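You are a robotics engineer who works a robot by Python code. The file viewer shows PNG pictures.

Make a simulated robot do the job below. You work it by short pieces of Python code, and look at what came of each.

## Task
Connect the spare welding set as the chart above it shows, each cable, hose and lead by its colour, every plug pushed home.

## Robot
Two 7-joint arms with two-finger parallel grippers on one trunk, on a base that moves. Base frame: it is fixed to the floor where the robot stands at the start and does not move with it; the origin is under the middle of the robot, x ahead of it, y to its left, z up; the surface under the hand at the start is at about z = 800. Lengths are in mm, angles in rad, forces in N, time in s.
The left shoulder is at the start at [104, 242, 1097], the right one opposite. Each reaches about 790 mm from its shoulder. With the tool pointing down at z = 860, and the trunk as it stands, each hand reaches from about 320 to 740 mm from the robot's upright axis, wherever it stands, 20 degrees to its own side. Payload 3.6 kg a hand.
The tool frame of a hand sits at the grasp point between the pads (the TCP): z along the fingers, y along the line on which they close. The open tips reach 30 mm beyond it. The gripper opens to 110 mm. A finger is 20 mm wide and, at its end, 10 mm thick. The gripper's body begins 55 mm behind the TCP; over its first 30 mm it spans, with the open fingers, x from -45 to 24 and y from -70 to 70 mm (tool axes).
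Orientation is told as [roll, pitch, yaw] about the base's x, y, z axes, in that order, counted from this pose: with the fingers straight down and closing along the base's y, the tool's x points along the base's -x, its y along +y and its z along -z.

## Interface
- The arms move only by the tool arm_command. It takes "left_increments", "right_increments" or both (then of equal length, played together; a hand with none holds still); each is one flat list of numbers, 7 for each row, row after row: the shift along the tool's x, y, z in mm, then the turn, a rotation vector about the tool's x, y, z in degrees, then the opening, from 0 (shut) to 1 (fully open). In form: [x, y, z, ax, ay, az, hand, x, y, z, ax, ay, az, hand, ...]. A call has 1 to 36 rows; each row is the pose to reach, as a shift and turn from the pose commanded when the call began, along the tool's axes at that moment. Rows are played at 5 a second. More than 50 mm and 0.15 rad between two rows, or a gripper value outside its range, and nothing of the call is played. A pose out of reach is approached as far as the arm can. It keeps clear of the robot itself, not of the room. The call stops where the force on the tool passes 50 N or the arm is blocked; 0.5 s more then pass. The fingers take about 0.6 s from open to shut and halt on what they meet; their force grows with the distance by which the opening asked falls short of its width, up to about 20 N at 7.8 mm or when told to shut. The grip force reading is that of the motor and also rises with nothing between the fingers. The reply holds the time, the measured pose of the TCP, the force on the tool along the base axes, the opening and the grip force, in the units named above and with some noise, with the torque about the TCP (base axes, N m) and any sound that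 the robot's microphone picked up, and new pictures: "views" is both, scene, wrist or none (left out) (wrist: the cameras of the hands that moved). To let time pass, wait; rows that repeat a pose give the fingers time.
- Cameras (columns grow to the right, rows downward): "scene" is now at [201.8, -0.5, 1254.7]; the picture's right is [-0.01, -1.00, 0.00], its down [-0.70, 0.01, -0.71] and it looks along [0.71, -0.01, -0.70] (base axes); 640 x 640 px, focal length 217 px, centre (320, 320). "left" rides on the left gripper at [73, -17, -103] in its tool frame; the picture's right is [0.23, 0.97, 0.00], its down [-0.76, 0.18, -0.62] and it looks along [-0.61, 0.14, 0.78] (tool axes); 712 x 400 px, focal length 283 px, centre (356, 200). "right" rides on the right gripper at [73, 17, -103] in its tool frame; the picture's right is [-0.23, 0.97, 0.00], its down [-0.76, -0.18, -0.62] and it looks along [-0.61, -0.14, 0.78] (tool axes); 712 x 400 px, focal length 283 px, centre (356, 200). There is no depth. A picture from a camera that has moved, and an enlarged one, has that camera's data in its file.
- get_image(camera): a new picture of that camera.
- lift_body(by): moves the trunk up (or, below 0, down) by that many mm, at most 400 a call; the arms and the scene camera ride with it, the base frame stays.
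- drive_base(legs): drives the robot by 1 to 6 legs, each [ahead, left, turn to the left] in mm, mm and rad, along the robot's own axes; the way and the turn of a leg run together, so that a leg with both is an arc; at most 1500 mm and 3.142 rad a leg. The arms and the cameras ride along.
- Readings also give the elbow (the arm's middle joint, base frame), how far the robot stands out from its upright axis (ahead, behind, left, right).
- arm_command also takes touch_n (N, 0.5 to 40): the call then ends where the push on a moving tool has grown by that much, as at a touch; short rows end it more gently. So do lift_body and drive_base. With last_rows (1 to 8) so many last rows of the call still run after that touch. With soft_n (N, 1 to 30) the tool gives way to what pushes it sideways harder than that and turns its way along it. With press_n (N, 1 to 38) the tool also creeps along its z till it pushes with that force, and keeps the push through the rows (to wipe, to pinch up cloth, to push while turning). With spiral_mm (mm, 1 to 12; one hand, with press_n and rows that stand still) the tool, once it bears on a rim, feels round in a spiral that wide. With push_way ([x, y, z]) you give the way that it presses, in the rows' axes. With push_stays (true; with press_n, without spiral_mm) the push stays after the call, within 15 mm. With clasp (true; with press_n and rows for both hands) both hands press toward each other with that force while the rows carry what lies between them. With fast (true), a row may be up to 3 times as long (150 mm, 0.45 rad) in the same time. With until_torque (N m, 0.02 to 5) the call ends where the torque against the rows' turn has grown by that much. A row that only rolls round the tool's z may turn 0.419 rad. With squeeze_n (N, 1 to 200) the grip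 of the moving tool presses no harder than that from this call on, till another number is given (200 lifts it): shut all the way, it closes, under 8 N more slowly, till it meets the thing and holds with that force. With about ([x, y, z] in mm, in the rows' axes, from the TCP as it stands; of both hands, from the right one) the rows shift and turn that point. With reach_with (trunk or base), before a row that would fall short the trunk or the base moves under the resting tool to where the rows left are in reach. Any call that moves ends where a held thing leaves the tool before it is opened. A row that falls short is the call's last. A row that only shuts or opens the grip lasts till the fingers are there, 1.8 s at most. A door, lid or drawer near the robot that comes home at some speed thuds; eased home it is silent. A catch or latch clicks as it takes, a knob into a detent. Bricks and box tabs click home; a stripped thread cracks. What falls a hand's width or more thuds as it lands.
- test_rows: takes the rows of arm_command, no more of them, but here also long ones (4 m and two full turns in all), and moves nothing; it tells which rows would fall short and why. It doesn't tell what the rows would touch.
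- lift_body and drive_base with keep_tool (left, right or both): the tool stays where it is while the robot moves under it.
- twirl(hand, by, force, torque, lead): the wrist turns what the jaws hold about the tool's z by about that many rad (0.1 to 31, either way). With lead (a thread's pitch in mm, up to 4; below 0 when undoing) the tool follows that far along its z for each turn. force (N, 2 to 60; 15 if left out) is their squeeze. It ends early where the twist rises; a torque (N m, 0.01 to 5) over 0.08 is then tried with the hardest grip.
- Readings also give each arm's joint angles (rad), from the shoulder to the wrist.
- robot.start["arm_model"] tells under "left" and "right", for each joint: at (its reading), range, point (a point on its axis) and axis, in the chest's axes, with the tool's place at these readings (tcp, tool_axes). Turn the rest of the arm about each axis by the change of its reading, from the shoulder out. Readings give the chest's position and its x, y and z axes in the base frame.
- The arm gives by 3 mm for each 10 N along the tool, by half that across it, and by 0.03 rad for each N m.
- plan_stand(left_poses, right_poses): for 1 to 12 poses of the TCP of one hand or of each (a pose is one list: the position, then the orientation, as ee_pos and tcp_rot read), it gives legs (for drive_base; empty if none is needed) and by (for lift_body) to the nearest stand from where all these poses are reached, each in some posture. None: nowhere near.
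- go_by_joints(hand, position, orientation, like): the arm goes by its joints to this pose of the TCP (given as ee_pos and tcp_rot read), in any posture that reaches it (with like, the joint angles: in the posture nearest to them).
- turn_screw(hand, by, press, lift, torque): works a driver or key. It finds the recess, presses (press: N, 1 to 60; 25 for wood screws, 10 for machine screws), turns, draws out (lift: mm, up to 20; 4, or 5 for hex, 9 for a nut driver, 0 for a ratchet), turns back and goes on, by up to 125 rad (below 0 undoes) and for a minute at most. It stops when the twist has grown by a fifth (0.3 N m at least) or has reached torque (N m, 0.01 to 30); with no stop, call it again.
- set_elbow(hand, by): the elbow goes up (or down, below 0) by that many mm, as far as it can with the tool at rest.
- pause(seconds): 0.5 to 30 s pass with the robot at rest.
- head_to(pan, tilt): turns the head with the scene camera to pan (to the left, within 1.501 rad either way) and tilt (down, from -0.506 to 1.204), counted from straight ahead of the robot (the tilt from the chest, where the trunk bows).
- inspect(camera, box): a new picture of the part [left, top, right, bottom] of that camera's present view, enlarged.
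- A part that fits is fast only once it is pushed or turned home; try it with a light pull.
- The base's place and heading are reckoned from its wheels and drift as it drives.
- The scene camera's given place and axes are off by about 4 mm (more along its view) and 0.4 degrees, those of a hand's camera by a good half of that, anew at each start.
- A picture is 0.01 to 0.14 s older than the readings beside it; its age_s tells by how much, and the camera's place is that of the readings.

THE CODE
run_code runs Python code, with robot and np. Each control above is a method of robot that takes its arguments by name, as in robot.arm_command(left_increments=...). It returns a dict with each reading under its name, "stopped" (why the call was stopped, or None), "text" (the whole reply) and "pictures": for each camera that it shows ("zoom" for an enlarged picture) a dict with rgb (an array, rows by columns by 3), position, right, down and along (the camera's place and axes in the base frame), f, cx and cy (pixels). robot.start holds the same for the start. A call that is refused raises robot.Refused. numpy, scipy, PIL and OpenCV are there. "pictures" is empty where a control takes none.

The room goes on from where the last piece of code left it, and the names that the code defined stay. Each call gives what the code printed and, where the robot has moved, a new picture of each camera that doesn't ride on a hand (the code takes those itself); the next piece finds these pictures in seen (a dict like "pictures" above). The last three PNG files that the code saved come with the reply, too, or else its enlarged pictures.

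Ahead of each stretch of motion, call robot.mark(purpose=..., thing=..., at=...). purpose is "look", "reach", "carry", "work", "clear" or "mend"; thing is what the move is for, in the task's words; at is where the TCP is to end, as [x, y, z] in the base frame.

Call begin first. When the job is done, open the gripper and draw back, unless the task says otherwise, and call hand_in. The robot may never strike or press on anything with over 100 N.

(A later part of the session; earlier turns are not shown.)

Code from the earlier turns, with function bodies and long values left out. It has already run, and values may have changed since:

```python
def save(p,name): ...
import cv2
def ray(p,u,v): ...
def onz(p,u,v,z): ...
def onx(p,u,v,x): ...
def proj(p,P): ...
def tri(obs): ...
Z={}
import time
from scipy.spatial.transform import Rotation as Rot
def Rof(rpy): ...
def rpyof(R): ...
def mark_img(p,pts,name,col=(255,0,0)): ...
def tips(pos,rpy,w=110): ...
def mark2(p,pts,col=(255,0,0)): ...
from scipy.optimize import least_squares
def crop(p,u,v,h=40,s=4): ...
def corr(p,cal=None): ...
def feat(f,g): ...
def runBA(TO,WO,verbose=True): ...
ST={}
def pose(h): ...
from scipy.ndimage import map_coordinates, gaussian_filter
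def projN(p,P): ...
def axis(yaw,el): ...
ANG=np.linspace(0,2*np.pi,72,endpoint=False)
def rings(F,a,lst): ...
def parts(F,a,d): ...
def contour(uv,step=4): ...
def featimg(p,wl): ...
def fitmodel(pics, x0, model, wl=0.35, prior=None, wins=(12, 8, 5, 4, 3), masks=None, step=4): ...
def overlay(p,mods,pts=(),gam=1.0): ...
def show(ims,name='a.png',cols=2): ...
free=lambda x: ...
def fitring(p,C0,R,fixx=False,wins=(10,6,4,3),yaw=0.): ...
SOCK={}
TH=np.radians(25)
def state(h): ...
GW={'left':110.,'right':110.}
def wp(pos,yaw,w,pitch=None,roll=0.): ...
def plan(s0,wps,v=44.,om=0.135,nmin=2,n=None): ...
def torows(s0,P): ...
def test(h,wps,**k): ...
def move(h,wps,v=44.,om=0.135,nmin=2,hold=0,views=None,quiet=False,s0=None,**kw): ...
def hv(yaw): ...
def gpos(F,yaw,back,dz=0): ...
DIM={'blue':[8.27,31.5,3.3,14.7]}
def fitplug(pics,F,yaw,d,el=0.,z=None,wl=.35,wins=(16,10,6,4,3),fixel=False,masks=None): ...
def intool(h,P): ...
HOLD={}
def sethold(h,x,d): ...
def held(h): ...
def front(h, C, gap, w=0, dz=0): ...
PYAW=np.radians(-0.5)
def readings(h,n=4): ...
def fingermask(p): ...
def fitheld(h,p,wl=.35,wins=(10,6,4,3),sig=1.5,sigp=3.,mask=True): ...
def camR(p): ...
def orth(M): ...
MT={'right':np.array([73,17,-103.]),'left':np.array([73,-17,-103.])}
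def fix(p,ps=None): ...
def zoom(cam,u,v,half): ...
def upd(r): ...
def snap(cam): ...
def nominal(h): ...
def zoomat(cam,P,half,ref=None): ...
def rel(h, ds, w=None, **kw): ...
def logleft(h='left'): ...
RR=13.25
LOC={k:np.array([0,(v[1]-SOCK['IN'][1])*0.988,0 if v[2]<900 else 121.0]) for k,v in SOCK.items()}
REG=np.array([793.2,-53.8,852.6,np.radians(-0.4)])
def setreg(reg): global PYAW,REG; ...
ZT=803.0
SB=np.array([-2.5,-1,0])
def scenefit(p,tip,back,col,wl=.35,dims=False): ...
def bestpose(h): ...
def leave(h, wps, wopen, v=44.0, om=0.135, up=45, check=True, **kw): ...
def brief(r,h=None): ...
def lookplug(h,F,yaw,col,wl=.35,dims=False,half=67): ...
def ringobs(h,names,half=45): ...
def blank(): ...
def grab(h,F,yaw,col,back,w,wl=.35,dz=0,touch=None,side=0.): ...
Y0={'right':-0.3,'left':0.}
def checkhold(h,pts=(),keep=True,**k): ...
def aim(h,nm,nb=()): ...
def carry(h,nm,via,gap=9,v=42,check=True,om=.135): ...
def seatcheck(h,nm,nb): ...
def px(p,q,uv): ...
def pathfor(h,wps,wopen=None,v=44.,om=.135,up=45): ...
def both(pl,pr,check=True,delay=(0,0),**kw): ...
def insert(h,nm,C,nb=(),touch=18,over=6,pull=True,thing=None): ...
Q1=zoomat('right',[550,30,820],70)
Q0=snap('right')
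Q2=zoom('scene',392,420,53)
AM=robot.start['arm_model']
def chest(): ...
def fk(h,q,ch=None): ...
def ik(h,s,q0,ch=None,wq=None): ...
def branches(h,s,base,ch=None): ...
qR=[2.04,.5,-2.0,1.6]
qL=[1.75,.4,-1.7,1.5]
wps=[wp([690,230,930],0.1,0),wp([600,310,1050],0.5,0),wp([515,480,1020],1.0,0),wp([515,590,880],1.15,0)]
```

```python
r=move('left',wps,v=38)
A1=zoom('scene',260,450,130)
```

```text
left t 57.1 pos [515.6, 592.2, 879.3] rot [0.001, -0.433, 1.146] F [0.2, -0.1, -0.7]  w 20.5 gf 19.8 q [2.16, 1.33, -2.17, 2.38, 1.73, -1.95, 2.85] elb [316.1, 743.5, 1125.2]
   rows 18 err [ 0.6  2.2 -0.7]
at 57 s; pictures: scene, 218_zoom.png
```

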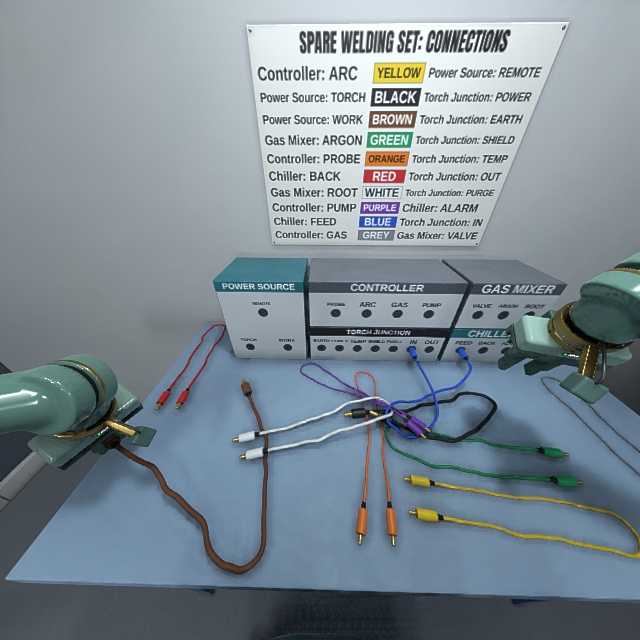

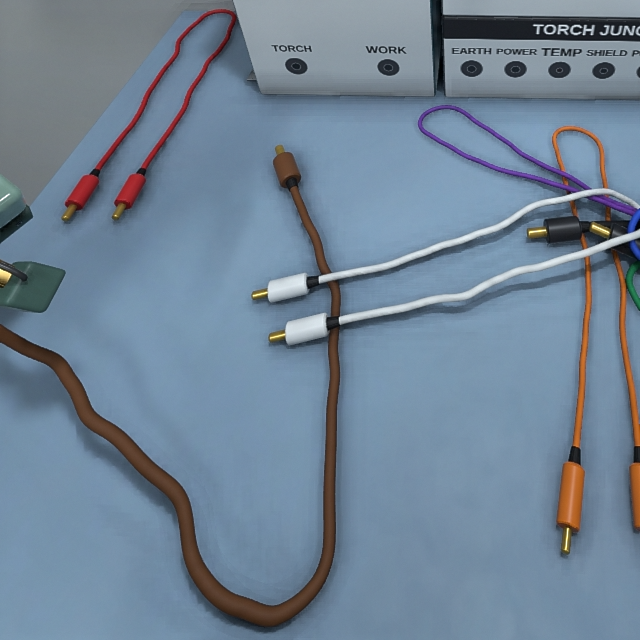

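```python
ms=[]
for tip,back in[((366,30),(356,113)),((288,30),(283,113))]:
    F,y,d,m=scenefit(Z['l2'],tip,back,'purple',dims=[8,38,3,16]);ms.append(m)
DIM['purple']=d
Q2=zoom('scene',400,422,53)
mods=[]
for tip,back in[((476,420),(366,313)),((503,378),(385,295))]:
    c=corr(Q2)
    T=onz(c,*tip,828);B=onz(c,*back,828);a=T-B;a/=np.linalg.norm(a);print(T,B)
save(Q2,'b.png');show([overlay(Z['l2'],ms)])
```

```text
dims [6.83, -1.3343688990549053e+24, 2.52, 12.33]
purple F [422.4 307.9 809.8] yaw -179.4 e 0.8 112
dims [7.21, 30.81, 2.54, 12.62]
purple F [432.6 264.3 810.2] yaw -180.2 e 0.02 43
[551.3  -7.5 828. ] [589.2  17.6 828. ]
[565.9 -22.5 828. ] [596.3   8.4 828. ]
at 57 s; pictures: b.png, a.png
```

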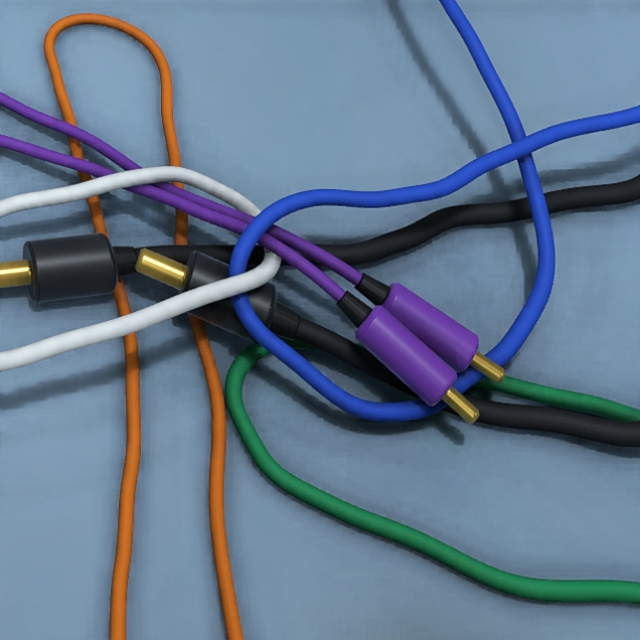

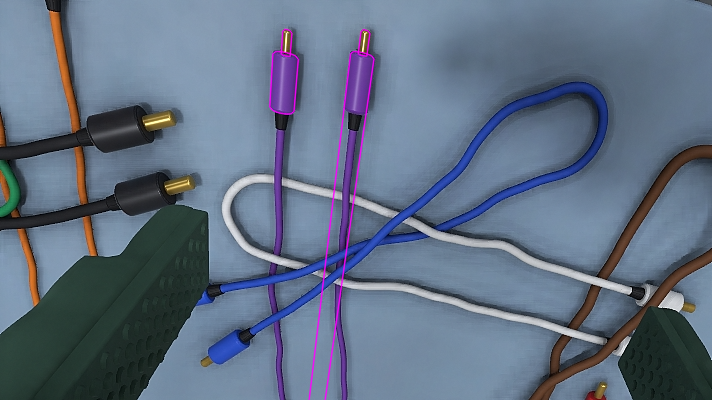

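```python
DIM['purple']=[7.3,31.1,2.58,12.7]
def scenefit(p,tip,back,col,wl=.35,dims=False):
    d=DIM.get(col,[9,34,3.3,15]) if not dims else list(dims);z=ZT+d[0];c=corr(p)
    T=onz(c,*tip,z);B=onz(c,*back,z);a=T-B;Lt=np.linalg.norm(a);a/=Lt;yaw=np.arctan2(a[1],a[0])
    if dims:
        d[3]=Lt-d[1] if 10<Lt-d[1]<24 else d[3]
        x,e,n=fitmodel([p],[*(T-a*d[3]),yaw,0,*d],free,wl=wl,prior=lambda x:[(x[2]-ZT-x[5])*30,x[4]*3000,(x[6]-31.5)/2,(x[8]-d[3])/3],wins=(8,6,4,3,3))
        d=[round(float(v),2) for v in x[5:]];print('dims',d)
    else: x,e,n=fitplug([p],T-a*d[3],yaw,d,z=z,fixel=True,wl=wl,wins=(8,5,4,3))
    print(col,'F',x[:3]+SB,'yaw',round(np.degrees(x[3]),1),'e',round(e,2),n)
    return x[:3]+SB,x[3],d,(x[:3],axis(x[3],0),d)
mods=[];PU=[]
for tip,back in[((474,418),(368,315)),((501,376),(387,297))]:
    c=corr(Q2);best=None
    for z0 in(820,835,850):
      for el in(0,.2,.4):
        T=onz(c,*tip,z0+44*np.sin(el));B=onz(c,*back,z0);a=T-B;a/=np.linalg.norm(a)
        x,e,n=fitplug([Q2],T-a*12.7,np.arctan2(a[1],a[0]),DIM['purple'],el=el,wins=(6,4,3,3))
        print(x[:3],np.degrees(x[3:]),round(e,3),n)
        if best is None or e<best[1]: best=(x,e)
    x=best[0];PU.append(x);mods.append((x[:3],axis(*x[3:5]),DIM['purple']))
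show([overlay(Q2,mods)])
```

```text
[559.9   1.8 831.9] [-146.5    5.3] 0.097 83
[560.    1.8 831.8] [-146.7    5.7] 0.081 83
[556.8   3.5 836.5] [-155.5   18. ] 0.057 74
[559.9   1.8 831.9] [-146.5    5.4] 0.097 83
[560.1   1.7 831.6] [-146.7    5.6] 0.076 83
[558.5   2.4 833.8] [-153.2   14.9] 0.075 76
[560.2   1.6 831.4] [-146.5    5.4] 0.079 83
[559.9   1.8 831.8] [-146.6    5.5] 0.079 83
[560.5   1.2 830.7] [-148.1    7.9] 0.112 79
[597.1 -33.9 787.6] [-142.7    9.4] 0.614 73
[598.6 -35.2 785. ] [-142.9    9.7] 0.642 73
[597.1 -33.9 787.6] [-142.4    9.2] 0.658 73
[572.4 -11.3 832.2] [-144.4   15.4] 0.393 74
[586.1 -23.9 807.5] [-143.1   11.9] 0.285 72
[574.3 -13.  828.8] [-144.1   14.7] 0.367 74
[569.7  -9.  836.8] [-118.4  -17.1] 0.405 77
[593.1 -30.3 794.7] [-142.4    9.9] 0.553 72
[566.9  -6.3 842. ] [-145.4   17.3] 0.481 76
at 57 s; pictures: a.png
```

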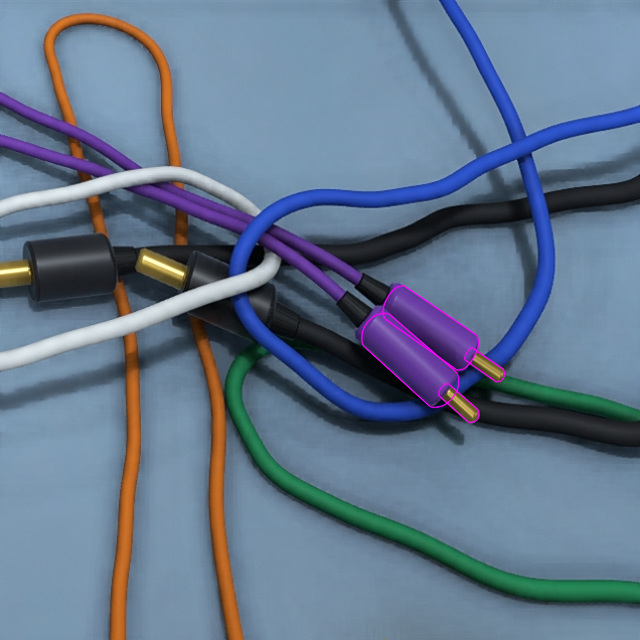

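```python
xp=PU[0].copy();xp[:3]=[557.5,0.8,832];xp[3:]=np.radians([-146.5,5.5])
def gtool(F,yaw,el,back,zg=22.5,th=TH,roll=0.):
    # tool pose for a plug with face F, heading yaw, elevation el
    a=axis(yaw,el);G=np.array(F)-a*back
    R=Rot.from_rotvec(a*roll).as_matrix()@Rof([0,-(th+el),yaw]);return G-R[:,2]*zg,R
P,R=gtool(xp[:3],xp[3],xp[4],18)
s=np.r_[P+[0,0,70],rpyof(R),30];print(s)
q0=np.array(ST['right_joint angles'])
q1,e=ik('right',s,[2.1,.6,-2.08,1.9,2.39,-1.83,-2.05]);print(np.round(q1,2).tolist(),e)
for t in np.linspace(0,1,11):
    P_,R_,pts=fk('right',q0+(q1-q0)*t);print(P_,np.round(R_[:,2],2).tolist(),P_+R_@MT['right'])
```

```text
[582.   17.  919.7   0.   -0.5  -2.6  30. ]
[2.1, 0.47, -2.06, 1.63, 2.78, -2.09, -1.98] 0.000962925898225727
[ 592.4 -148.9 1000.9] [0.4, -0.12, -0.91] [ 492.9 -100.3 1064. ]
[590.2 -60.8 996.2] [0.28, 0.28, -0.92] [ 494.5  -56.7 1080.2]
[ 594.1   20.8 1024.8] [0.2, 0.64, -0.75] [ 506.4  -12.6 1110.9]
[ 622.4   76.8 1072.3] [0.25, 0.85, -0.46] [ 536.5   23.2 1149.7]
[ 677.5   96.6 1109. ] [0.45, 0.86, -0.23] [ 587.2   43.9 1181.8]
[ 740.2   83.8 1108.4] [0.69, 0.69, -0.19] [ 649.9   48.4 1191. ]
[ 780.4   53.1 1064.8] [0.83, 0.42, -0.37] [ 708.   42. 1169.]
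[775.6  23.  997.5] [0.73, 0.15, -0.66] [ 744.1   33.9 1120.5]
[725.4   6.5 938.3] [0.41, -0.06, -0.91] [ 749.4   32.7 1060.6]
[651.2   6.2 911.4] [-0.03, -0.2, -0.98] [ 726.6   43.5 1007.1]
[582.   17.  919.7] [-0.42, -0.28, -0.86] [687.4  66.4 971.4]
at 57 s; pictures: none, as the robot has not moved
```

```python
def clearance(h,qa,qb):
    m=1e9;lo=1e9;mh=1e9
    for t in np.linspace(0,1,21):
        P_,R_,pts=fk(h,qa+(qb-qa)*t)
        for v in([0,25,30],[0,-25,30],[-45,70,-60],[-45,-70,-60],[25,70,-60],[25,-70,-60],[100,17,-115]):
            X=P_+R_@np.array(v,float);m=min(m,np.hypot(max(0,793-X[0]),max(0,X[2]-1060)));lo=min(lo,X[2]);mh=min(mh,X[0])
    return round(m),round(lo),round(mh)
for pos in([540,-120,1000],[520,-100,1000],[520,-60,1040],[560,-30,1050],[500,-150,1000]):
    for yw in(-1.0,-1.6,-2.2):
        s_=wp(pos,yw,30);q1,e=ik('right',s_,[2.35,1.0,-2.05,2.2,2.2,-1.9,0.2+yw*1.])
        print(pos,yw,np.round(q1,2).tolist(),round(e,1),clearance('right',q0,q1))
```

```text
[540, -120, 1000] -1.0 [1.78, 1.15, -1.27, 2.36, 2.56, -2.73, -2.99] 0.0 (91, 968, 441)
[540, -120, 1000] -1.6 [2.41, 1.0, -2.04, 2.19, 2.53, -2.31, -2.74] 0.0 (62, 965, 447)
[540, -120, 1000] -2.2 [2.38, 0.95, -2.07, 2.01, 2.77, -2.37, -2.23] 0.0 (34, 956, 455)
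[520, -100, 1000] -1.0 [1.99, 1.12, -1.49, 2.43, 2.52, -2.57, -2.99] 0.0 (105, 968, 433)
[520, -100, 1000] -1.6 [2.42, 0.96, -2.03, 2.26, 2.57, -2.3, -2.64] 0.0 (74, 963, 442)
[520, -100, 1000] -2.2 [2.39, 0.93, -2.06, 2.09, 2.79, -2.34, -2.15] 0.0 (49, 955, 451)
[520, -60, 1040] -1.0 [2.3, 0.95, -1.69, 2.37, 2.61, -2.43, -2.99] 0.0 (116, 970, 433)
[520, -60, 1040] -1.6 [2.48, 0.82, -1.96, 2.2, 2.76, -2.34, -2.56] 0.0 (86, 969, 443)
[520, -60, 1040] -2.2 [2.78, 0.61, -2.44, 2.04, 2.85, -1.93, -2.52] 0.1 (56, 967, 448)
[560, -30, 1050] -1.0 [2.24, 0.81, -1.64, 2.2, 2.61, -2.47, -2.99] 0.0 (92, 971, 446)
[560, -30, 1050] -1.6 [2.45, 0.68, -1.95, 2.01, 2.75, -2.32, -2.62] 0.0 (59, 970, 454)
[560, -30, 1050] -2.2 [2.66, 0.54, -2.32, 1.88, 2.85, -1.99, -2.48] 9.9 (35, 967, 456)
[500, -150, 1000] -1.0 [1.6, 1.31, -1.05, 2.49, 2.64, -2.79, -2.99] 0.1 (114, 968, 415)
[500, -150, 1000] -1.6 [2.45, 1.17, -2.04, 2.33, 2.6, -2.45, -2.66] 0.0 (86, 963, 430)
[500, -150, 1000] -2.2 [2.44, 1.12, -2.08, 2.16, 2.83, -2.5, -2.13] 0.0 (61, 955, 434)
at 57 s; pictures: none, as the robot has not moved
```

```python
s_pre=np.r_[P+[0,0,60],rpyof(R),30];s_g=np.r_[P,rpyof(R),30]
for yy,roll in((-327,0),(-327,0.2),(-327,-0.2)):
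    Rr=Rot.from_euler('x',roll).as_matrix()@Rof([0,-TH,0]);e=rpyof(Rr)
    G=np.array([774,yy,852.6]);t=np.r_[G-Rr[:,2]*22.5,e,0];a=t.copy();a[0]-=45;a[2]+=8
    _=test('right',[s_g,wp([590,-80,960],-1.8,0),wp([660,-270,930],-.5,0),a,t],v=60,om=.2)
for qq in([2.0,1.05,-2.1,1.08,-1.55,0.98,-2.99],[2.6,1.05,-2.5,1.08,-1.55,0.98,-2.99],[1.3,1.05,-1.3,1.08,-2.3,0.98,-2.99]):
    q,e=ik('right',wp([763,-327,872],0,0),qq);print(np.round(q,2).tolist(),e,fk('right',q)[2][3])
```

```text
27 right hand would fall short: row 25, 26, 27 (row 25: joint 7 at its end (1 is at the shoulder); short by 25.0 mm and 0.122 rad; another posture of the arm reaches the last pose; with reach_with the robot looks for a place from which the rows are in reach)
27 right hand would fall short: row 25, 26, 27 (row 25: joint 7 at its end (1 is at the shoulder); short by 35.0 mm and 0.192 rad; another posture of the arm reaches the last pose; with reach_with the robot looks for a place from which the rows are in reach)
27 right hand would fall short: row 26, 27 (row 26: joint 3, 7 at its end (1 is at the shoulder); short by 23.0 mm and 0.017 rad; another posture of the arm reaches the last pose; with reach_with the robot looks for a place from which the rows are in reach)
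[2.23, 0.99, -2.55, 1.28, -1.57, 0.69, -2.99] 31.450045960758295 [ 401.9 -287.5 1158.9]
[2.23, 0.99, -2.55, 1.28, -1.57, 0.69, -2.99] 31.45004222897242 [ 402.  -287.5 1159. ]
[2.23, 0.99, -2.55, 1.28, -1.57, 0.69, -2.99] 31.450079844836456 [ 401.9 -287.6 1158.8]
at 57 s; pictures: scene
```

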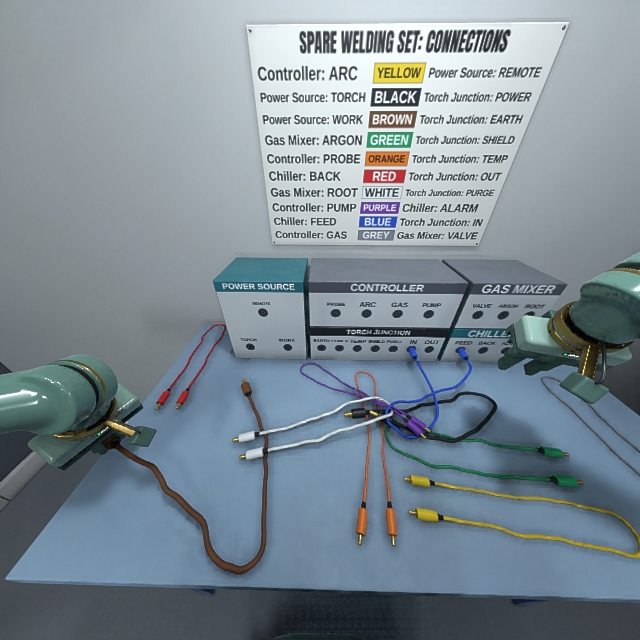

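```python
for yy,roll in((-327,-0.35),(-327,-0.5),(-327,-0.65)):
    Rr=Rot.from_euler('x',roll).as_matrix()@Rof([0,-TH,0]);e=rpyof(Rr)
    G=np.array([780,yy,852.6]);t=np.r_[G-Rr[:,2]*22.5,e,0];a=t.copy();a[0]-=45;a[2]+=8
    _=test('right',[s_g,wp([590,-80,960],-1.8,0),wp([660,-270,930],-.5,0),a,t],v=60,om=.2)
    q,e=ik('right',t,[2.0,1.05,-2.1,1.08,-1.55,0.98,-2.8]);print(np.round(q,2).tolist(),e,fk('right',q)[2][3])
```

```text
27 every row is in reach
[2.12, 0.92, -2.4, 1.23, -1.95, 0.91, -2.99] 0.019014050688132608 [ 425.  -271.5 1148.7]
28 every row is in reach
[1.97, 0.96, -2.14, 1.29, -2.35, 1.13, -2.95] 0.0008054621931154026 [ 422.3 -277.2 1122.5]
29 every row is in reach
[1.95, 0.93, -2.16, 1.33, -2.55, 1.23, -2.89] 0.0010402312499284698 [ 430.7 -270.2 1119. ]
at 57 s; pictures: scene
```

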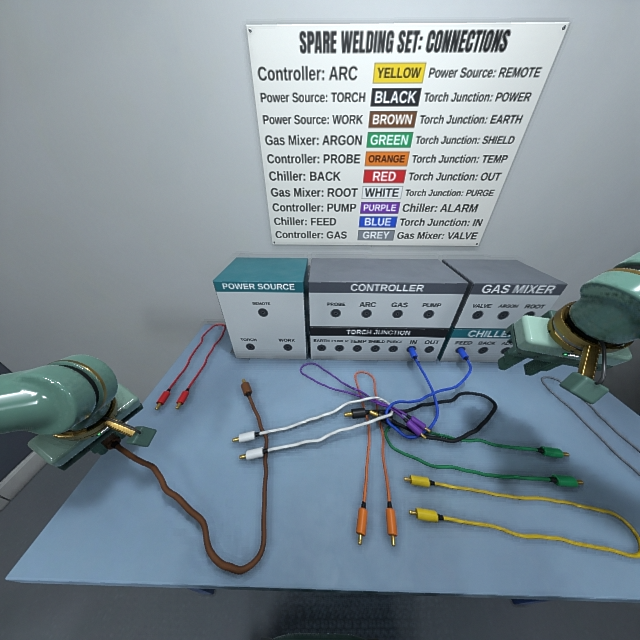

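```python
ROLL={'left':0.,'right':0.}
def front(h,C,gap,w=0,dz=0):
    H=HOLD[h];a=H['a'];th=np.arctan2(a[2],-a[0])
    R=Rot.from_euler('z',PYAW).as_matrix()@Rot.from_euler('x',ROLL[h]).as_matrix()@Rof([0,-th,0])
    F=np.array(C)-hv(PYAW)*(gap+H['d'][3])+[0,0,dz]
    return np.r_[F-R@H['F'],rpyof(R),w]
robot.mark(purpose='reach',thing='purple lead plug',at=P.tolist())
s_pre=np.r_[P+[0,0,55],rpyof(R),26]
r=move('right',[s_pre])
bestpose('right')
U0=snap('right');U1=zoomat('right',xp[:3]-axis(*xp[3:5])*10,60)
x,e,n=fitplug([U1],xp[:3],xp[3],DIM['purple'],el=xp[4],wins=(22,14,8,5,4,3));print(x[:3],np.degrees(x[3:]),round(e,2),n)
show([U0['rgb'],overlay(U1,[(x[:3],axis(*x[3:5]),DIM['purple'])],gam=.7)],cols=1)
```

```text
right t 61.3 pos [582.9, 17.1, 904.5] rot [-0.002, -0.537, -2.555] F [0.1, 0.4, 0.6]  w 26.5 gf 0.0 q [1.84, 0.54, -1.74, 1.64, -2.2, 2.42, -0.39] elb [508.5, -171.1, 1107.1]
   rows 19 err [ 0.9  0.1 -0.2]
[578.9   9.4 852.5] [-146.6   -0.6] 0.94 61
at 61 s; pictures: scene, a.png
```

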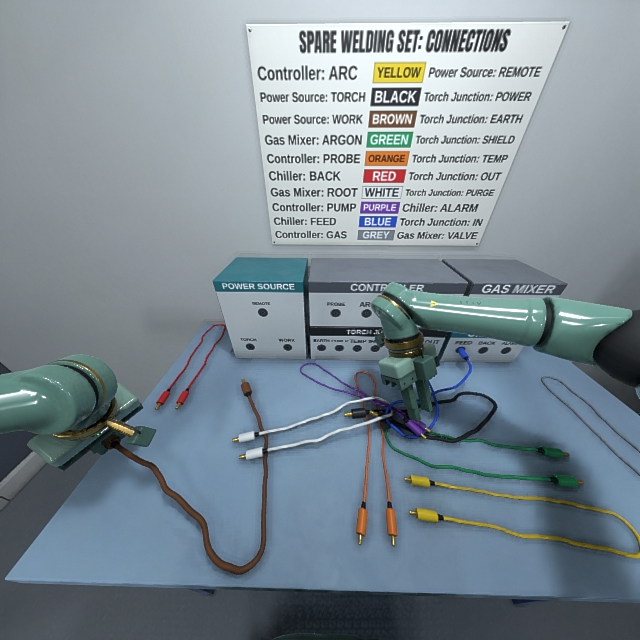

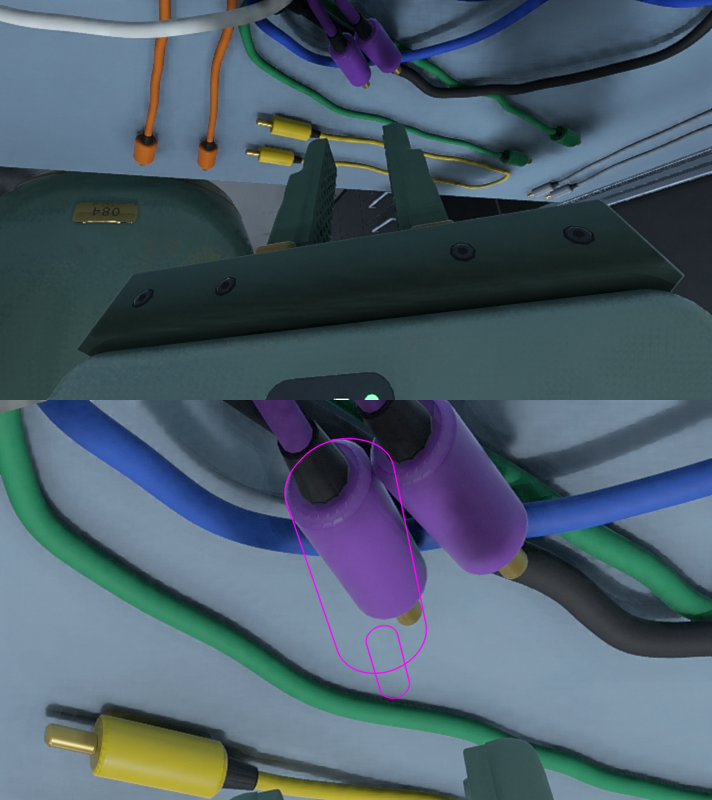

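```python
def shifted(p,d):
    q=dict(p);q['position']=p['position']+d;return q
Q2s=shifted(Q2,SB)
U2=zoomat('right',[575,0,825],70)
mods=[];PU=[]
for t1,b1,t2,b2 in[((474,418),(369,317),(410,214),(327,83)),((501,376),(390,297),(515,166),(412,25))]:
    T=tri([(corr(Q2s),*t1),(corr(U1),*t2)]);B=tri([(corr(Q2s),*b1),(corr(U1),*b2)]);print(T,B);a=T[0]-B[0];print(np.linalg.norm(a));a/=np.linalg.norm(a)
    x,e,n=fitplug([U2],T[0]-a*12.7,np.arctan2(a[1],a[0]),DIM['purple'],el=np.arcsin(a[2]),wins=(10,6,4,3));print(x[:3],np.degrees(x[3:]),round(e,2),n)
    PU.append(x);mods.append((x[:3],axis(*x[3:5]),DIM['purple']))
show([overlay(U2,mods,gam=.7),overlay(Q2s,mods)[150:550]],cols=1)
```

```text
(array([553.9, -11.9, 819.2]), [array([-1. ,  0.2]), array([1.5, 0.9])]) (array([584.6,  17.3, 828.6]), [array([-2.9,  0.4]), array([5.7, 3.4])])
43.404648174226985
[566.5  -0.8 825.9] [-136.1  -12.4] 0.42 90
(array([569.7, -27.9, 817.6]), [array([-1.2,  0.4]), array([2. , 1.1])]) (array([594.9,   5.8, 824.2]), [array([-4.2,  0.9]), array([8.6, 5.4])])
42.67509228029744
[580.7 -14.5 825. ] [-125.4  -12.3] 0.12 95
at 61 s; pictures: a.png
```

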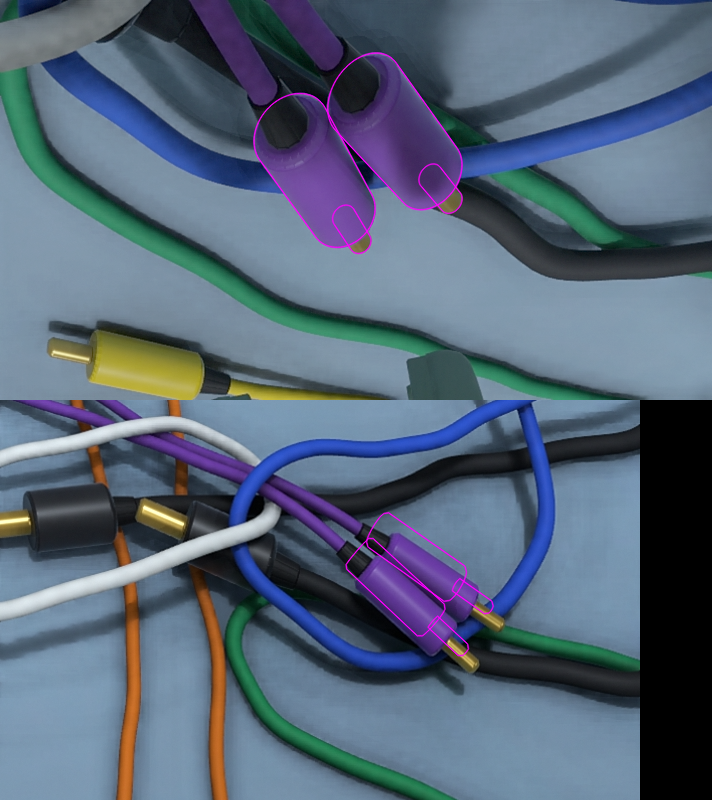

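```python
def two(x): return x[:3],axis(x[3],x[4]),x[5:9]
for k in(0,1):
    x0=[*(PU[k][:3]+[-3,-2,-3]),*PU[k][3:5],7.5,31.6,2.62,12.9]
    x,e,n=fitmodel([U2,Q2s],x0,two,wins=(12,8,5,4,3),prior=lambda x:[(x[6]-31.5)/1]);print(x[:3],np.degrees(x[3:5]),np.round(x[5:],2).tolist(),round(e,2),n)
DIM['purple']=[7.45,31.5,2.62,12.9]
for k in(0,1):
    x,e,n=fitplug([U2],PU[k][:3]+[-2,-1.5,-2],PU[k][3],DIM['purple'],el=PU[k][4],wins=(8,6,4,3));print(x[:3],np.degrees(x[3:]),round(e,2),n);PU[k]=x
xp=PU[0]
P,R=gtool(xp[:3],xp[3],xp[4],16.5,zg=23.6,roll=np.radians(25))
s_pre=np.r_[P-R[:,2]*28,rpyof(R),23]
tx=test('right',[s_pre,np.r_[P,rpyof(R),23]])['text']
if 'every row' in tx:
    r=move('right',[s_pre],v=25,om=.1);bestpose('right')
    U0=snap('right');U2=zoomat('right',xp[:3]-axis(*xp[3:5])*10,60);mods=[]
    for k in(0,1):
        x,e,n=fitplug([U2],PU[k][:3],PU[k][3],DIM['purple'],el=PU[k][4],wins=(20,12,8,6,4,3));print(x[:3],np.degrees(x[3:]),round(e,2),n,intool('right',x[:3]));mods.append((x[:3],axis(*x[3:5]),DIM['purple']))
    show([U0['rgb'],overlay(U2,mods,gam=.7)],cols=1)
```

```text
[562.5  -3.4 822.1] [-135.7  -11.2] [7.36, 32.75, 2.49, 12.36] 0.54 175
[576.5 -18.1 819.9] [-124.5  -10.2] [7.59, 32.17, 2.59, 12.19] 0.51 176
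[564.3  -2.  823.4] [-136.1  -12.2] 0.42 90
[578.6 -16.1 822.4] [-125.3  -12. ] 0.1 94
7 every row is in reach
right t 63.5 pos [570.6, 31.3, 871.9] rot [0.436, -0.178, -2.561] F [-0.2, 0.5, 0.2]  w 23.5 gf 0.1 q [1.88, 0.5, -1.86, 2.03, -2.52, 2.2, 0.14] elb [509.0, -160.1, 1117.2]
   rows 7 err [-0.6 -0.7 -1.1]
[563.3  -1.4 823.1] [-135.   -12.8] 0.11 104 [-15.2  -1.   57.3]
[575.2 -16.4 825.5] [-127.4    1. ] 0.51 80 [-13.8  17.5  63. ]
at 63 s; pictures: scene, a.png
```

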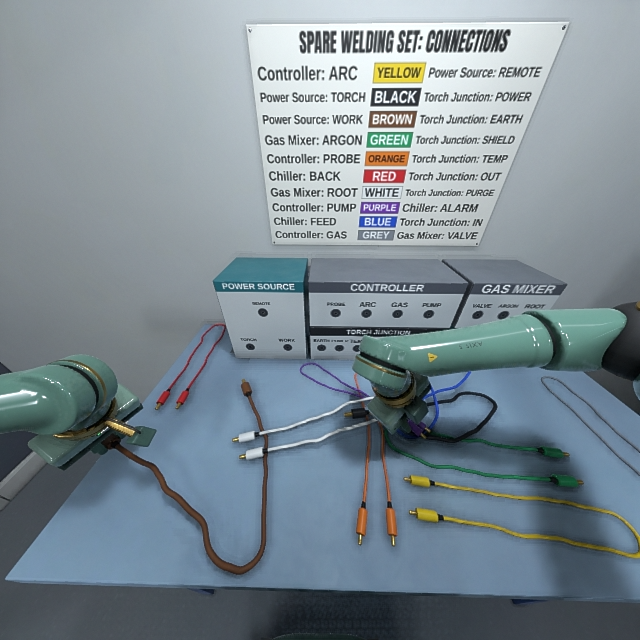

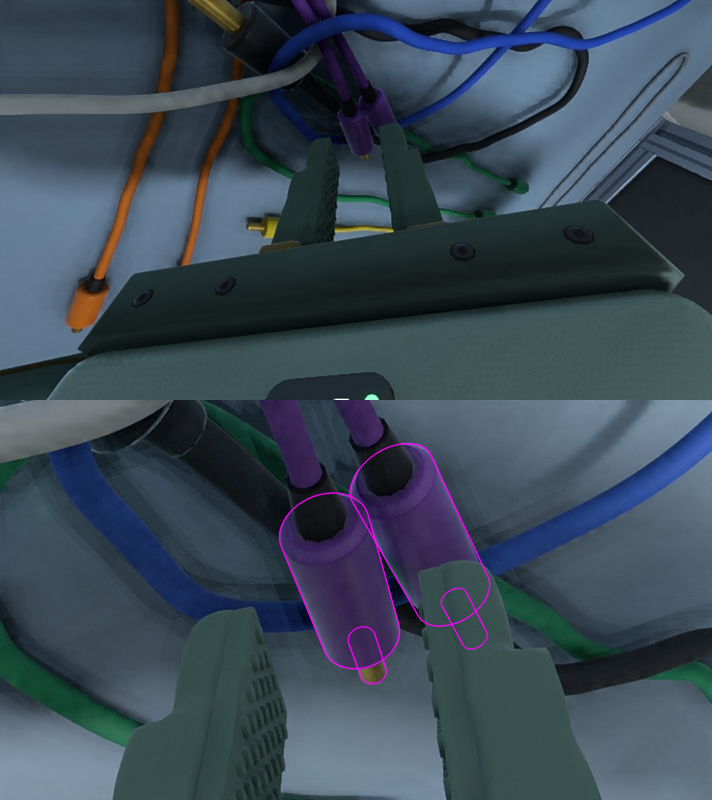

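```python
rows=[]
for z,y in((6,-1),(13,-2),(18,-2),(21,-2),(24,-2),(26.7,-2)): rows+=[0,y,z,0,0,0,23/110]
r=upd(robot.arm_command(right_increments=rows,touch_n=5));brief(r,'right');bestpose('right')
U0=snap('right');U2=zoomat('right',xp[:3]-axis(*xp[3:5])*10,60)
x,e,n=fitplug([U2],[563.3,-1.4,823.1],np.radians(-135),DIM['purple'],el=xp[4],wins=(20,12,8,6,4,3),masks=[fingermask(U2)]);print(x[:3],np.degrees(x[3:]),round(e,2),n,intool('right',x[:3]),np.round(pose('right')[1].T@axis(*x[3:5]),2).tolist())
show([U0['rgb'],overlay(U2,[(x[:3],axis(*x[3:5]),DIM['purple'])],gam=.6)],cols=1)
```

```text
right t 65.1 pos [571.6, 23.7, 848.2] rot [0.436, -0.178, -2.561] F [0.3, 0.5, 2.5]  w 23.5 gf 0.1 q [1.83, 0.52, -1.89, 2.02, -2.56, 2.15, 0.16] elb [507.7, -166.1, 1101.5]
[563.   -5.2 821.6] [-129.9  -14.1] 0.47 87 [-18.    4.8  35.4] [-0.87, 0.08, 0.48]
at 65 s; pictures: scene, a.png
```

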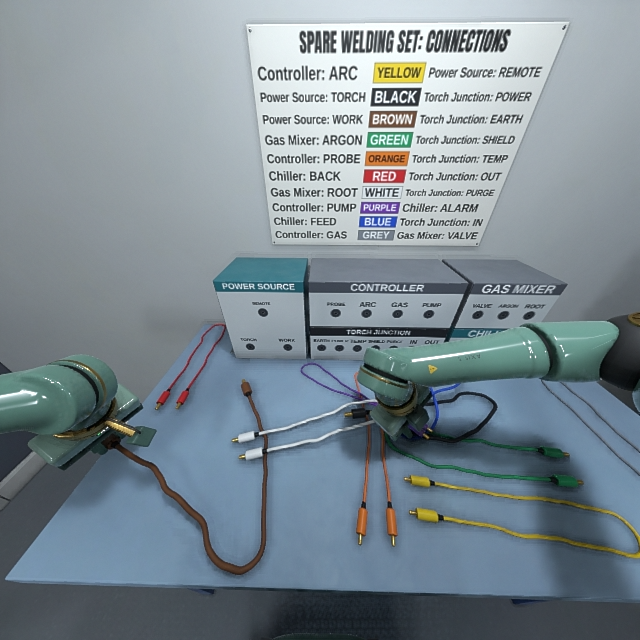

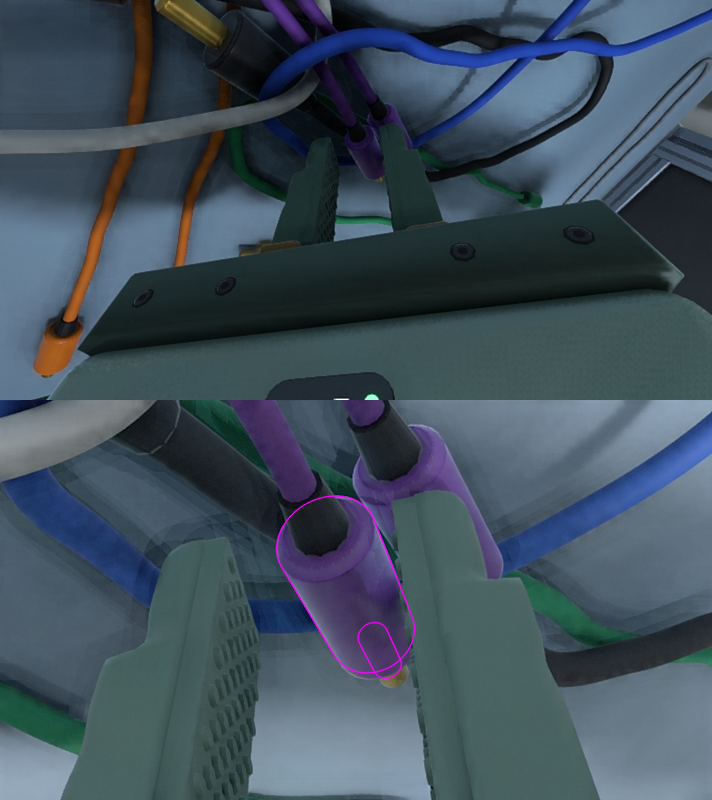

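```python
r=upd(robot.arm_command(right_increments=[0,0.5,1.7,0,0,0,23/110, 0,0.5,1.7,0,0,0,0]));brief(r,'right');bestpose('right');GW['right']=0
HOLD['right']=dict(F=np.array([-17.5,-0.3,33.]),a=np.array([-np.cos(.48),0,np.sin(.48)]),d=DIM['purple'],wl=.35,col='purple')
res=checkhold('right',wins=(16,10,6,4,3),sig=3,sigp=6)
```

```text
right t 66.1 pos [573.2, 20.8, 847.4] rot [0.436, -0.18, -2.561] F [0.2, 0.3, 1.8]  w 13.4 gf 19.8 q [1.83, 0.53, -1.9, 2.02, -2.56, 2.15, 0.15] elb [508.0, -169.5, 1101.5]
held F [-19.2  -0.8  35.7] pitch 26.7 yaw -0.9 e 0.5 75
at 66 s; pictures: scene, a.png
```

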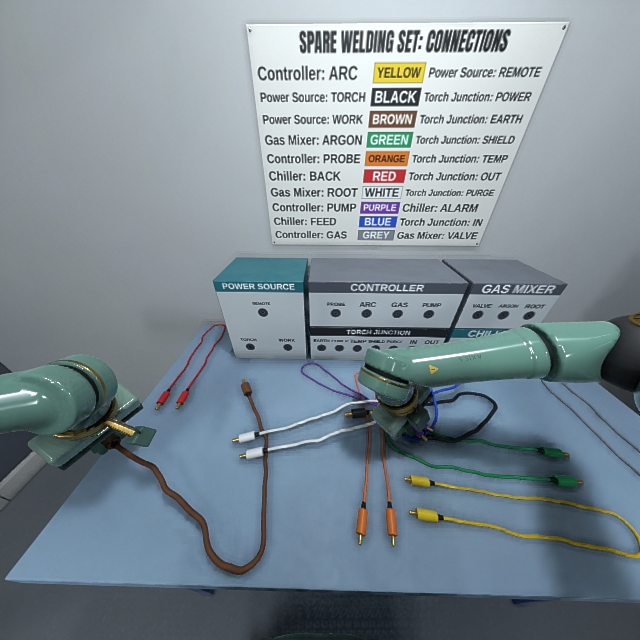

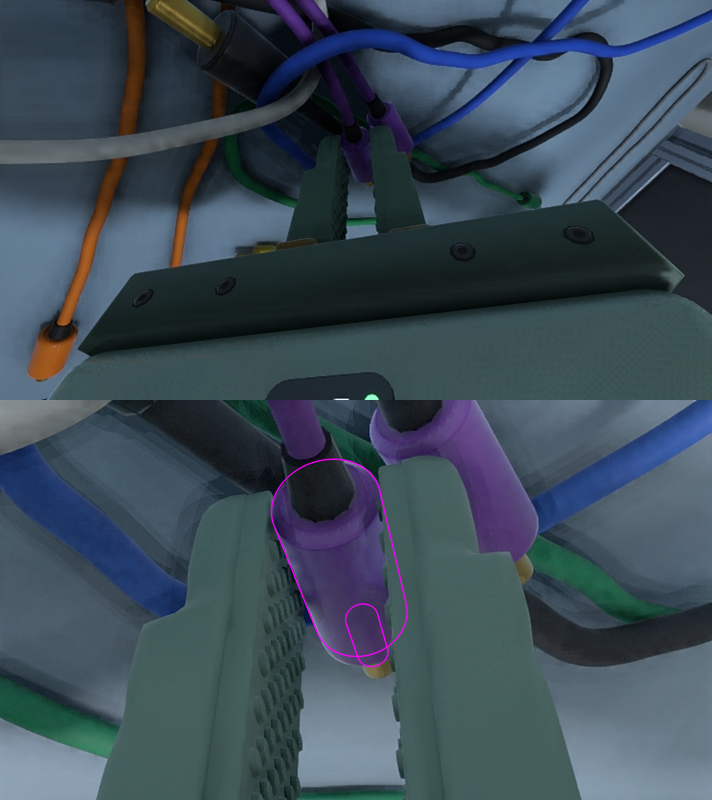

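```python
def edgescore(c,f,mod,mask=None):
    uvs=[projN(c,P) for P in parts(*mod)];cs=[contour(uv,5) for uv in uvs];tot=0;n=0
    for b in(0,1):
        Q=[];N=[]
        for i,j,t,nn in cs[b][0]:
            q=uvs[b][i]*(1-t)+uvs[b][j]*t
            if not(4<q[0]<f.shape[1]-5 and 4<q[1]<f.shape[0]-5): continue
            if any(cv2.pointPolygonTest(cs[o][1],(float(q[0]),float(q[1])),False)>0 for o in ((1,2) if b==0 else (0,))): continue
            Q.append(q);N.append(nn)
        if not Q: continue
        Q=np.array(Q);N=np.array(N);A=Q+2.5*N;B=Q-2.5*N
        g=np.linalg.norm(np.stack([map_coordinates(f[...,k],[A[:,1],A[:,0]],order=1)-map_coordinates(f[...,k],[B[:,1],B[:,0]],order=1) for k in range(3)],1),axis=1)
        tot+=np.minimum(g,14).sum()*(1 if b==0 else 2)
    return tot
def coarseheld(h,p,wl,rng=4.,rp=6.):
    H=HOLD[h];P,R=pose(h);c=corr(p);f=gaussian_filter(featimg(p,wl),(1.2,1.2,0));best=None
    th0=np.arctan2(H['a'][2],-H['a'][0]);d=H['d']
    for dth in np.radians(np.linspace(-rp,rp,5)):
        th=th0+dth;a=np.array([-np.cos(th),0,np.sin(th)])
        for dx in np.linspace(-rng,rng,9):
            for dz in np.linspace(-rng,rng,5):
                F=H['F']+[dx,0,dz];F[1]=Y0[h];s=edgescore(c,f,(P+R@F,R@a,d))
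                if best is None or s>best[0]: best=(s,F,a)
    H['F'],H['a']=best[1],best[2];print('coarse',best[1],round(np.degrees(np.arctan2(best[2][2],-best[2][0])),1))
def checkhold(h,pts=(),keep=True,coarse=False,**k):
    H=HOLD[h];F,_,_=held(h)
    p=zoomat(h,F-pose(h)[1]@H['a']*6,55)
    if coarse: coarseheld(h,p,H['wl']);k['wins']=(5,4,3)
    Hn,mod=fitheld(h,p,wl=H['wl'],mask=H['col']!='green',**k)
    if keep: H.update(Hn)
    show([snap(h)['rgb'],overlay(p,[mod],pts,gam=.6)],cols=1)
    return p,mod
HOLD['right']['F']=np.array([-19,-0.3,33.5])
t0=time.time();res=checkhold('right',coarse=True,sig=3,sigp=6);print(time.time()-t0)
```

```text
coarse [-20.   -0.3  33.5] 23.7
held F [-20.   -0.4  34.2] pitch 23.0 yaw -0.1 e 0.47 85
3.3179798126220703
at 66 s; pictures: a.png
```

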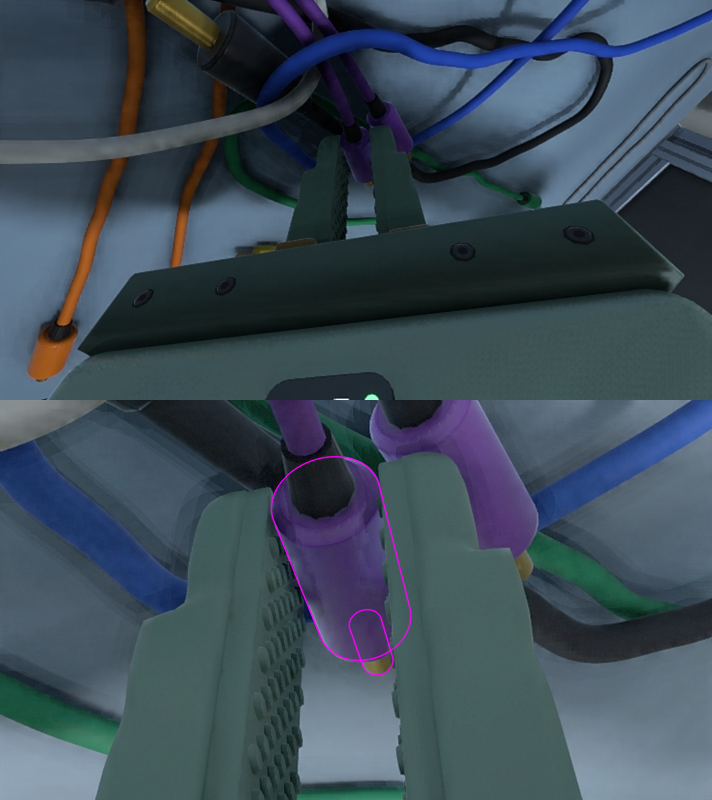

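```python
ROLL['right']=-0.45
robot.mark(purpose='carry',thing='purple lead plug to Chiller ALARM',at=front('right',SOCK['ALARM'],9)[:3].tolist())
r=carry('right','ALARM',[wp([560,-5,878],-2.45,0,pitch=.25,roll=.35),wp([575,-150,915],-1.65,0,roll=0.05),wp([645,-280,910],-0.6,0,roll=-.3)],v=36,om=.13)
if r: C=aim('right','ALARM',['BACK'])
```

```text
right t 71.2 pos [738.2, -316.2, 874.1] rot [-0.481, -0.358, 0.177] F [-0.4, 0.0, -0.9]  w 13.3 gf 20.2 q [2.07, 1.05, -2.23, 1.44, -2.32, 1.17, -2.94] elb [401.1, -294.7, 1135.7]
   rows 23 err [ 0.4 -0.   0.4]
held F [-20.5  -0.6  35. ] pitch 22.5 yaw -0.4 e 0.44 84
BACK [ 791.9 -257.6  851.7] d [ 0.2  3.9 -0.9] 0.06 38
ALARM ring None 9 11 | from neighbours [ 791.3 -327.2  852.6] | map [ 791.3 -327.2  852.6] | tip [ 783.4 -327.5  852.5]
  use [ 791.3 -327.2  852.6] tip->hole [7.9 0.3 0.1]
at 71 s; pictures: scene, a.png
```

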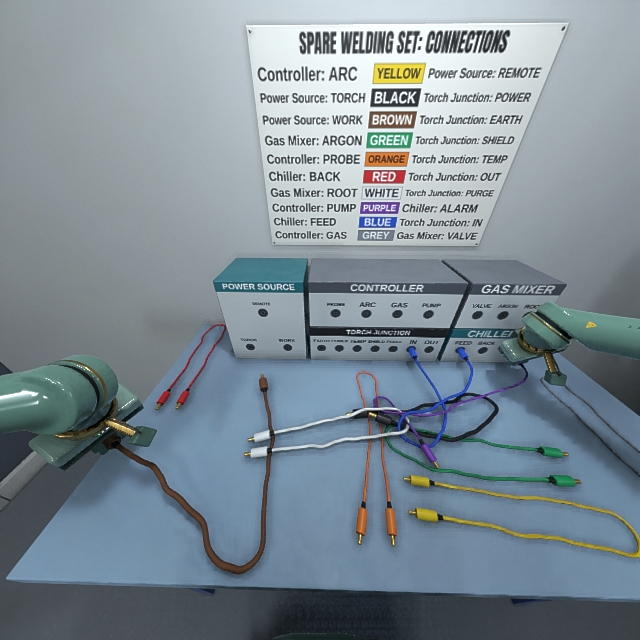

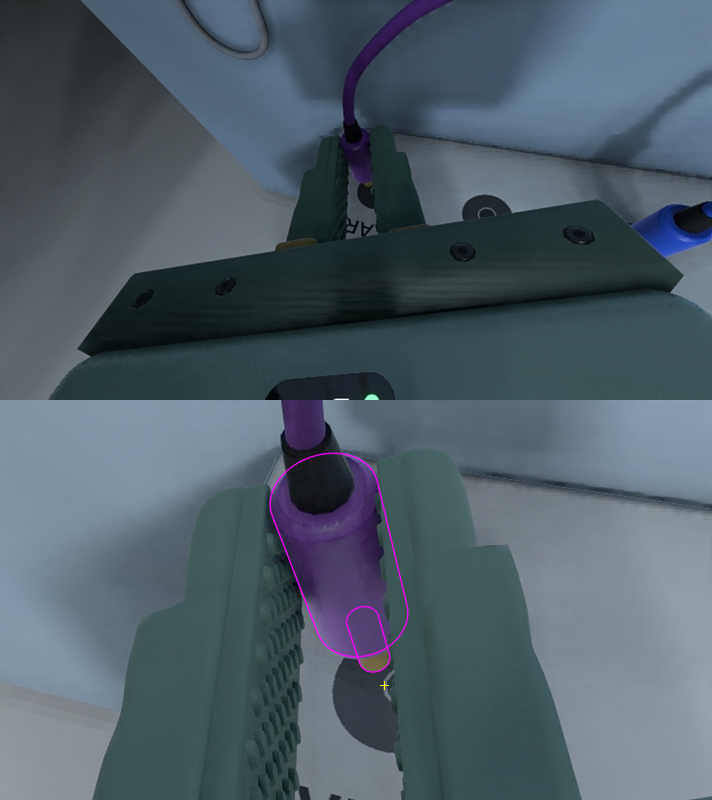

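```python
def aim(h,nm,nb=(),coarse=False):
    bestpose(h)
    p,mod=checkhold(h,pts=[SOCK[nm]],coarse=coarse,keep=True,sig=1.0)
    o=ringobs(h,nb)
    good=[v[0]-SOCK[k] for k,v in o.items() if (v[1]<0.25 and v[2]>=60) or (v[1]<0.1 and v[2]>=30)]
    Cn=SOCK[nm]+(np.median(good,0) if good else 0)
    q=zoomat(h,Cn,45)
    x,e,n=fitring(q,Cn,RR,wins=(10,6,4,3) if good else (30,15,8,4,3),yaw=PYAW)
    tip=mod[0]+mod[1]*mod[2][3]
    print(nm,'ring',None if x is None else x[:3],round(e,2),n,'| from neighbours',Cn,'| map',SOCK[nm],'| tip',tip)
    ok=x is not None and n>=20 and e<.2 and np.linalg.norm(x[:3]-Cn)<(3 if good else 7)
    C=((x[:3]+Cn)/2 if good else x[:3]) if ok else Cn
    print('  use',C,'tip->hole',C-tip,'OK' if ok else 'UNSURE')
    im=overlay(p,[mod],[C],gam=.6)
    ring=C+RR*(np.outer(np.cos(ANG),hv(PYAW+np.pi/2))+np.outer(np.sin(ANG),[0,0,1]))
    cv2.polylines(im,[(projN(corr(p),ring)*16).astype(np.int32)],True,(255,255,0),1,cv2.LINE_AA,4)
    show([snap(h)['rgb'],im],cols=1)
    return C,ok
C,ok=aim('right','ALARM',['BACK'])
```

```text
held F [-20.6  -0.6  35.1] pitch 22.4 yaw -0.5 e 0.5 81
BACK [ 791.9 -257.5  851.6] d [ 0.2  3.9 -1. ] 0.07 38
ALARM ring [ 789.3 -322.7  852.5] 0.06 23 | from neighbours [ 791.4 -323.3  851.6] | map [ 791.3 -327.2  852.6] | tip [ 783.3 -327.5  852.4]
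  use [ 790.4 -323.   852.1] tip->hole [ 7.   4.5 -0.3] OK
at 71 s; pictures: a.png
```

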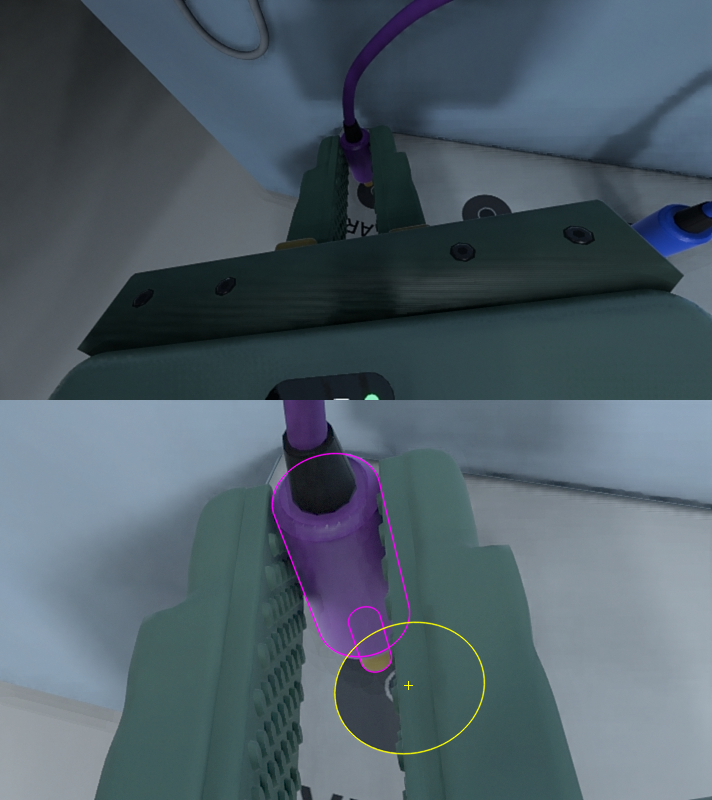

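```python
robot.mark(purpose='work',thing='purple lead plug into Chiller ALARM',at=front('right',C,-13)[:3].tolist())
r=move('right',[front('right',C,4.5)],v=10)
for k in('FEED','BACK','ALARM','VALVE','ARGON','ROOT'): LOC[k][1]+=2.2
setreg(REG)
C,ok=aim('right','ALARM',['BACK'])
```

```text
right t 72.6 pos [741.2, -311.7, 873.5] rot [-0.479, -0.359, 0.175] F [0.4, 0.6, -0.3]  w 13.3 gf 19.7 q [2.07, 1.03, -2.22, 1.43, -2.33, 1.18, -2.92] elb [402.0, -293.1, 1135.9]
   rows 2 err [ 0.5 -0.3 -0.4]
held F [-20.5  -0.6  34.9] pitch 22.5 yaw -0.5 e 0.49 81
BACK [ 791.8 -258.   852. ] d [ 0.   1.2 -0.6] 0.08 43
ALARM ring [ 790.5 -323.5  852.3] 0.05 28 | from neighbours [ 791.3 -323.7  852. ] | map [ 791.3 -325.   852.6] | tip [ 785.8 -323.1  852.4]
  use [ 790.9 -323.6  852.2] tip->hole [ 5.1 -0.5 -0.2] OK
at 73 s; pictures: scene, a.png
```

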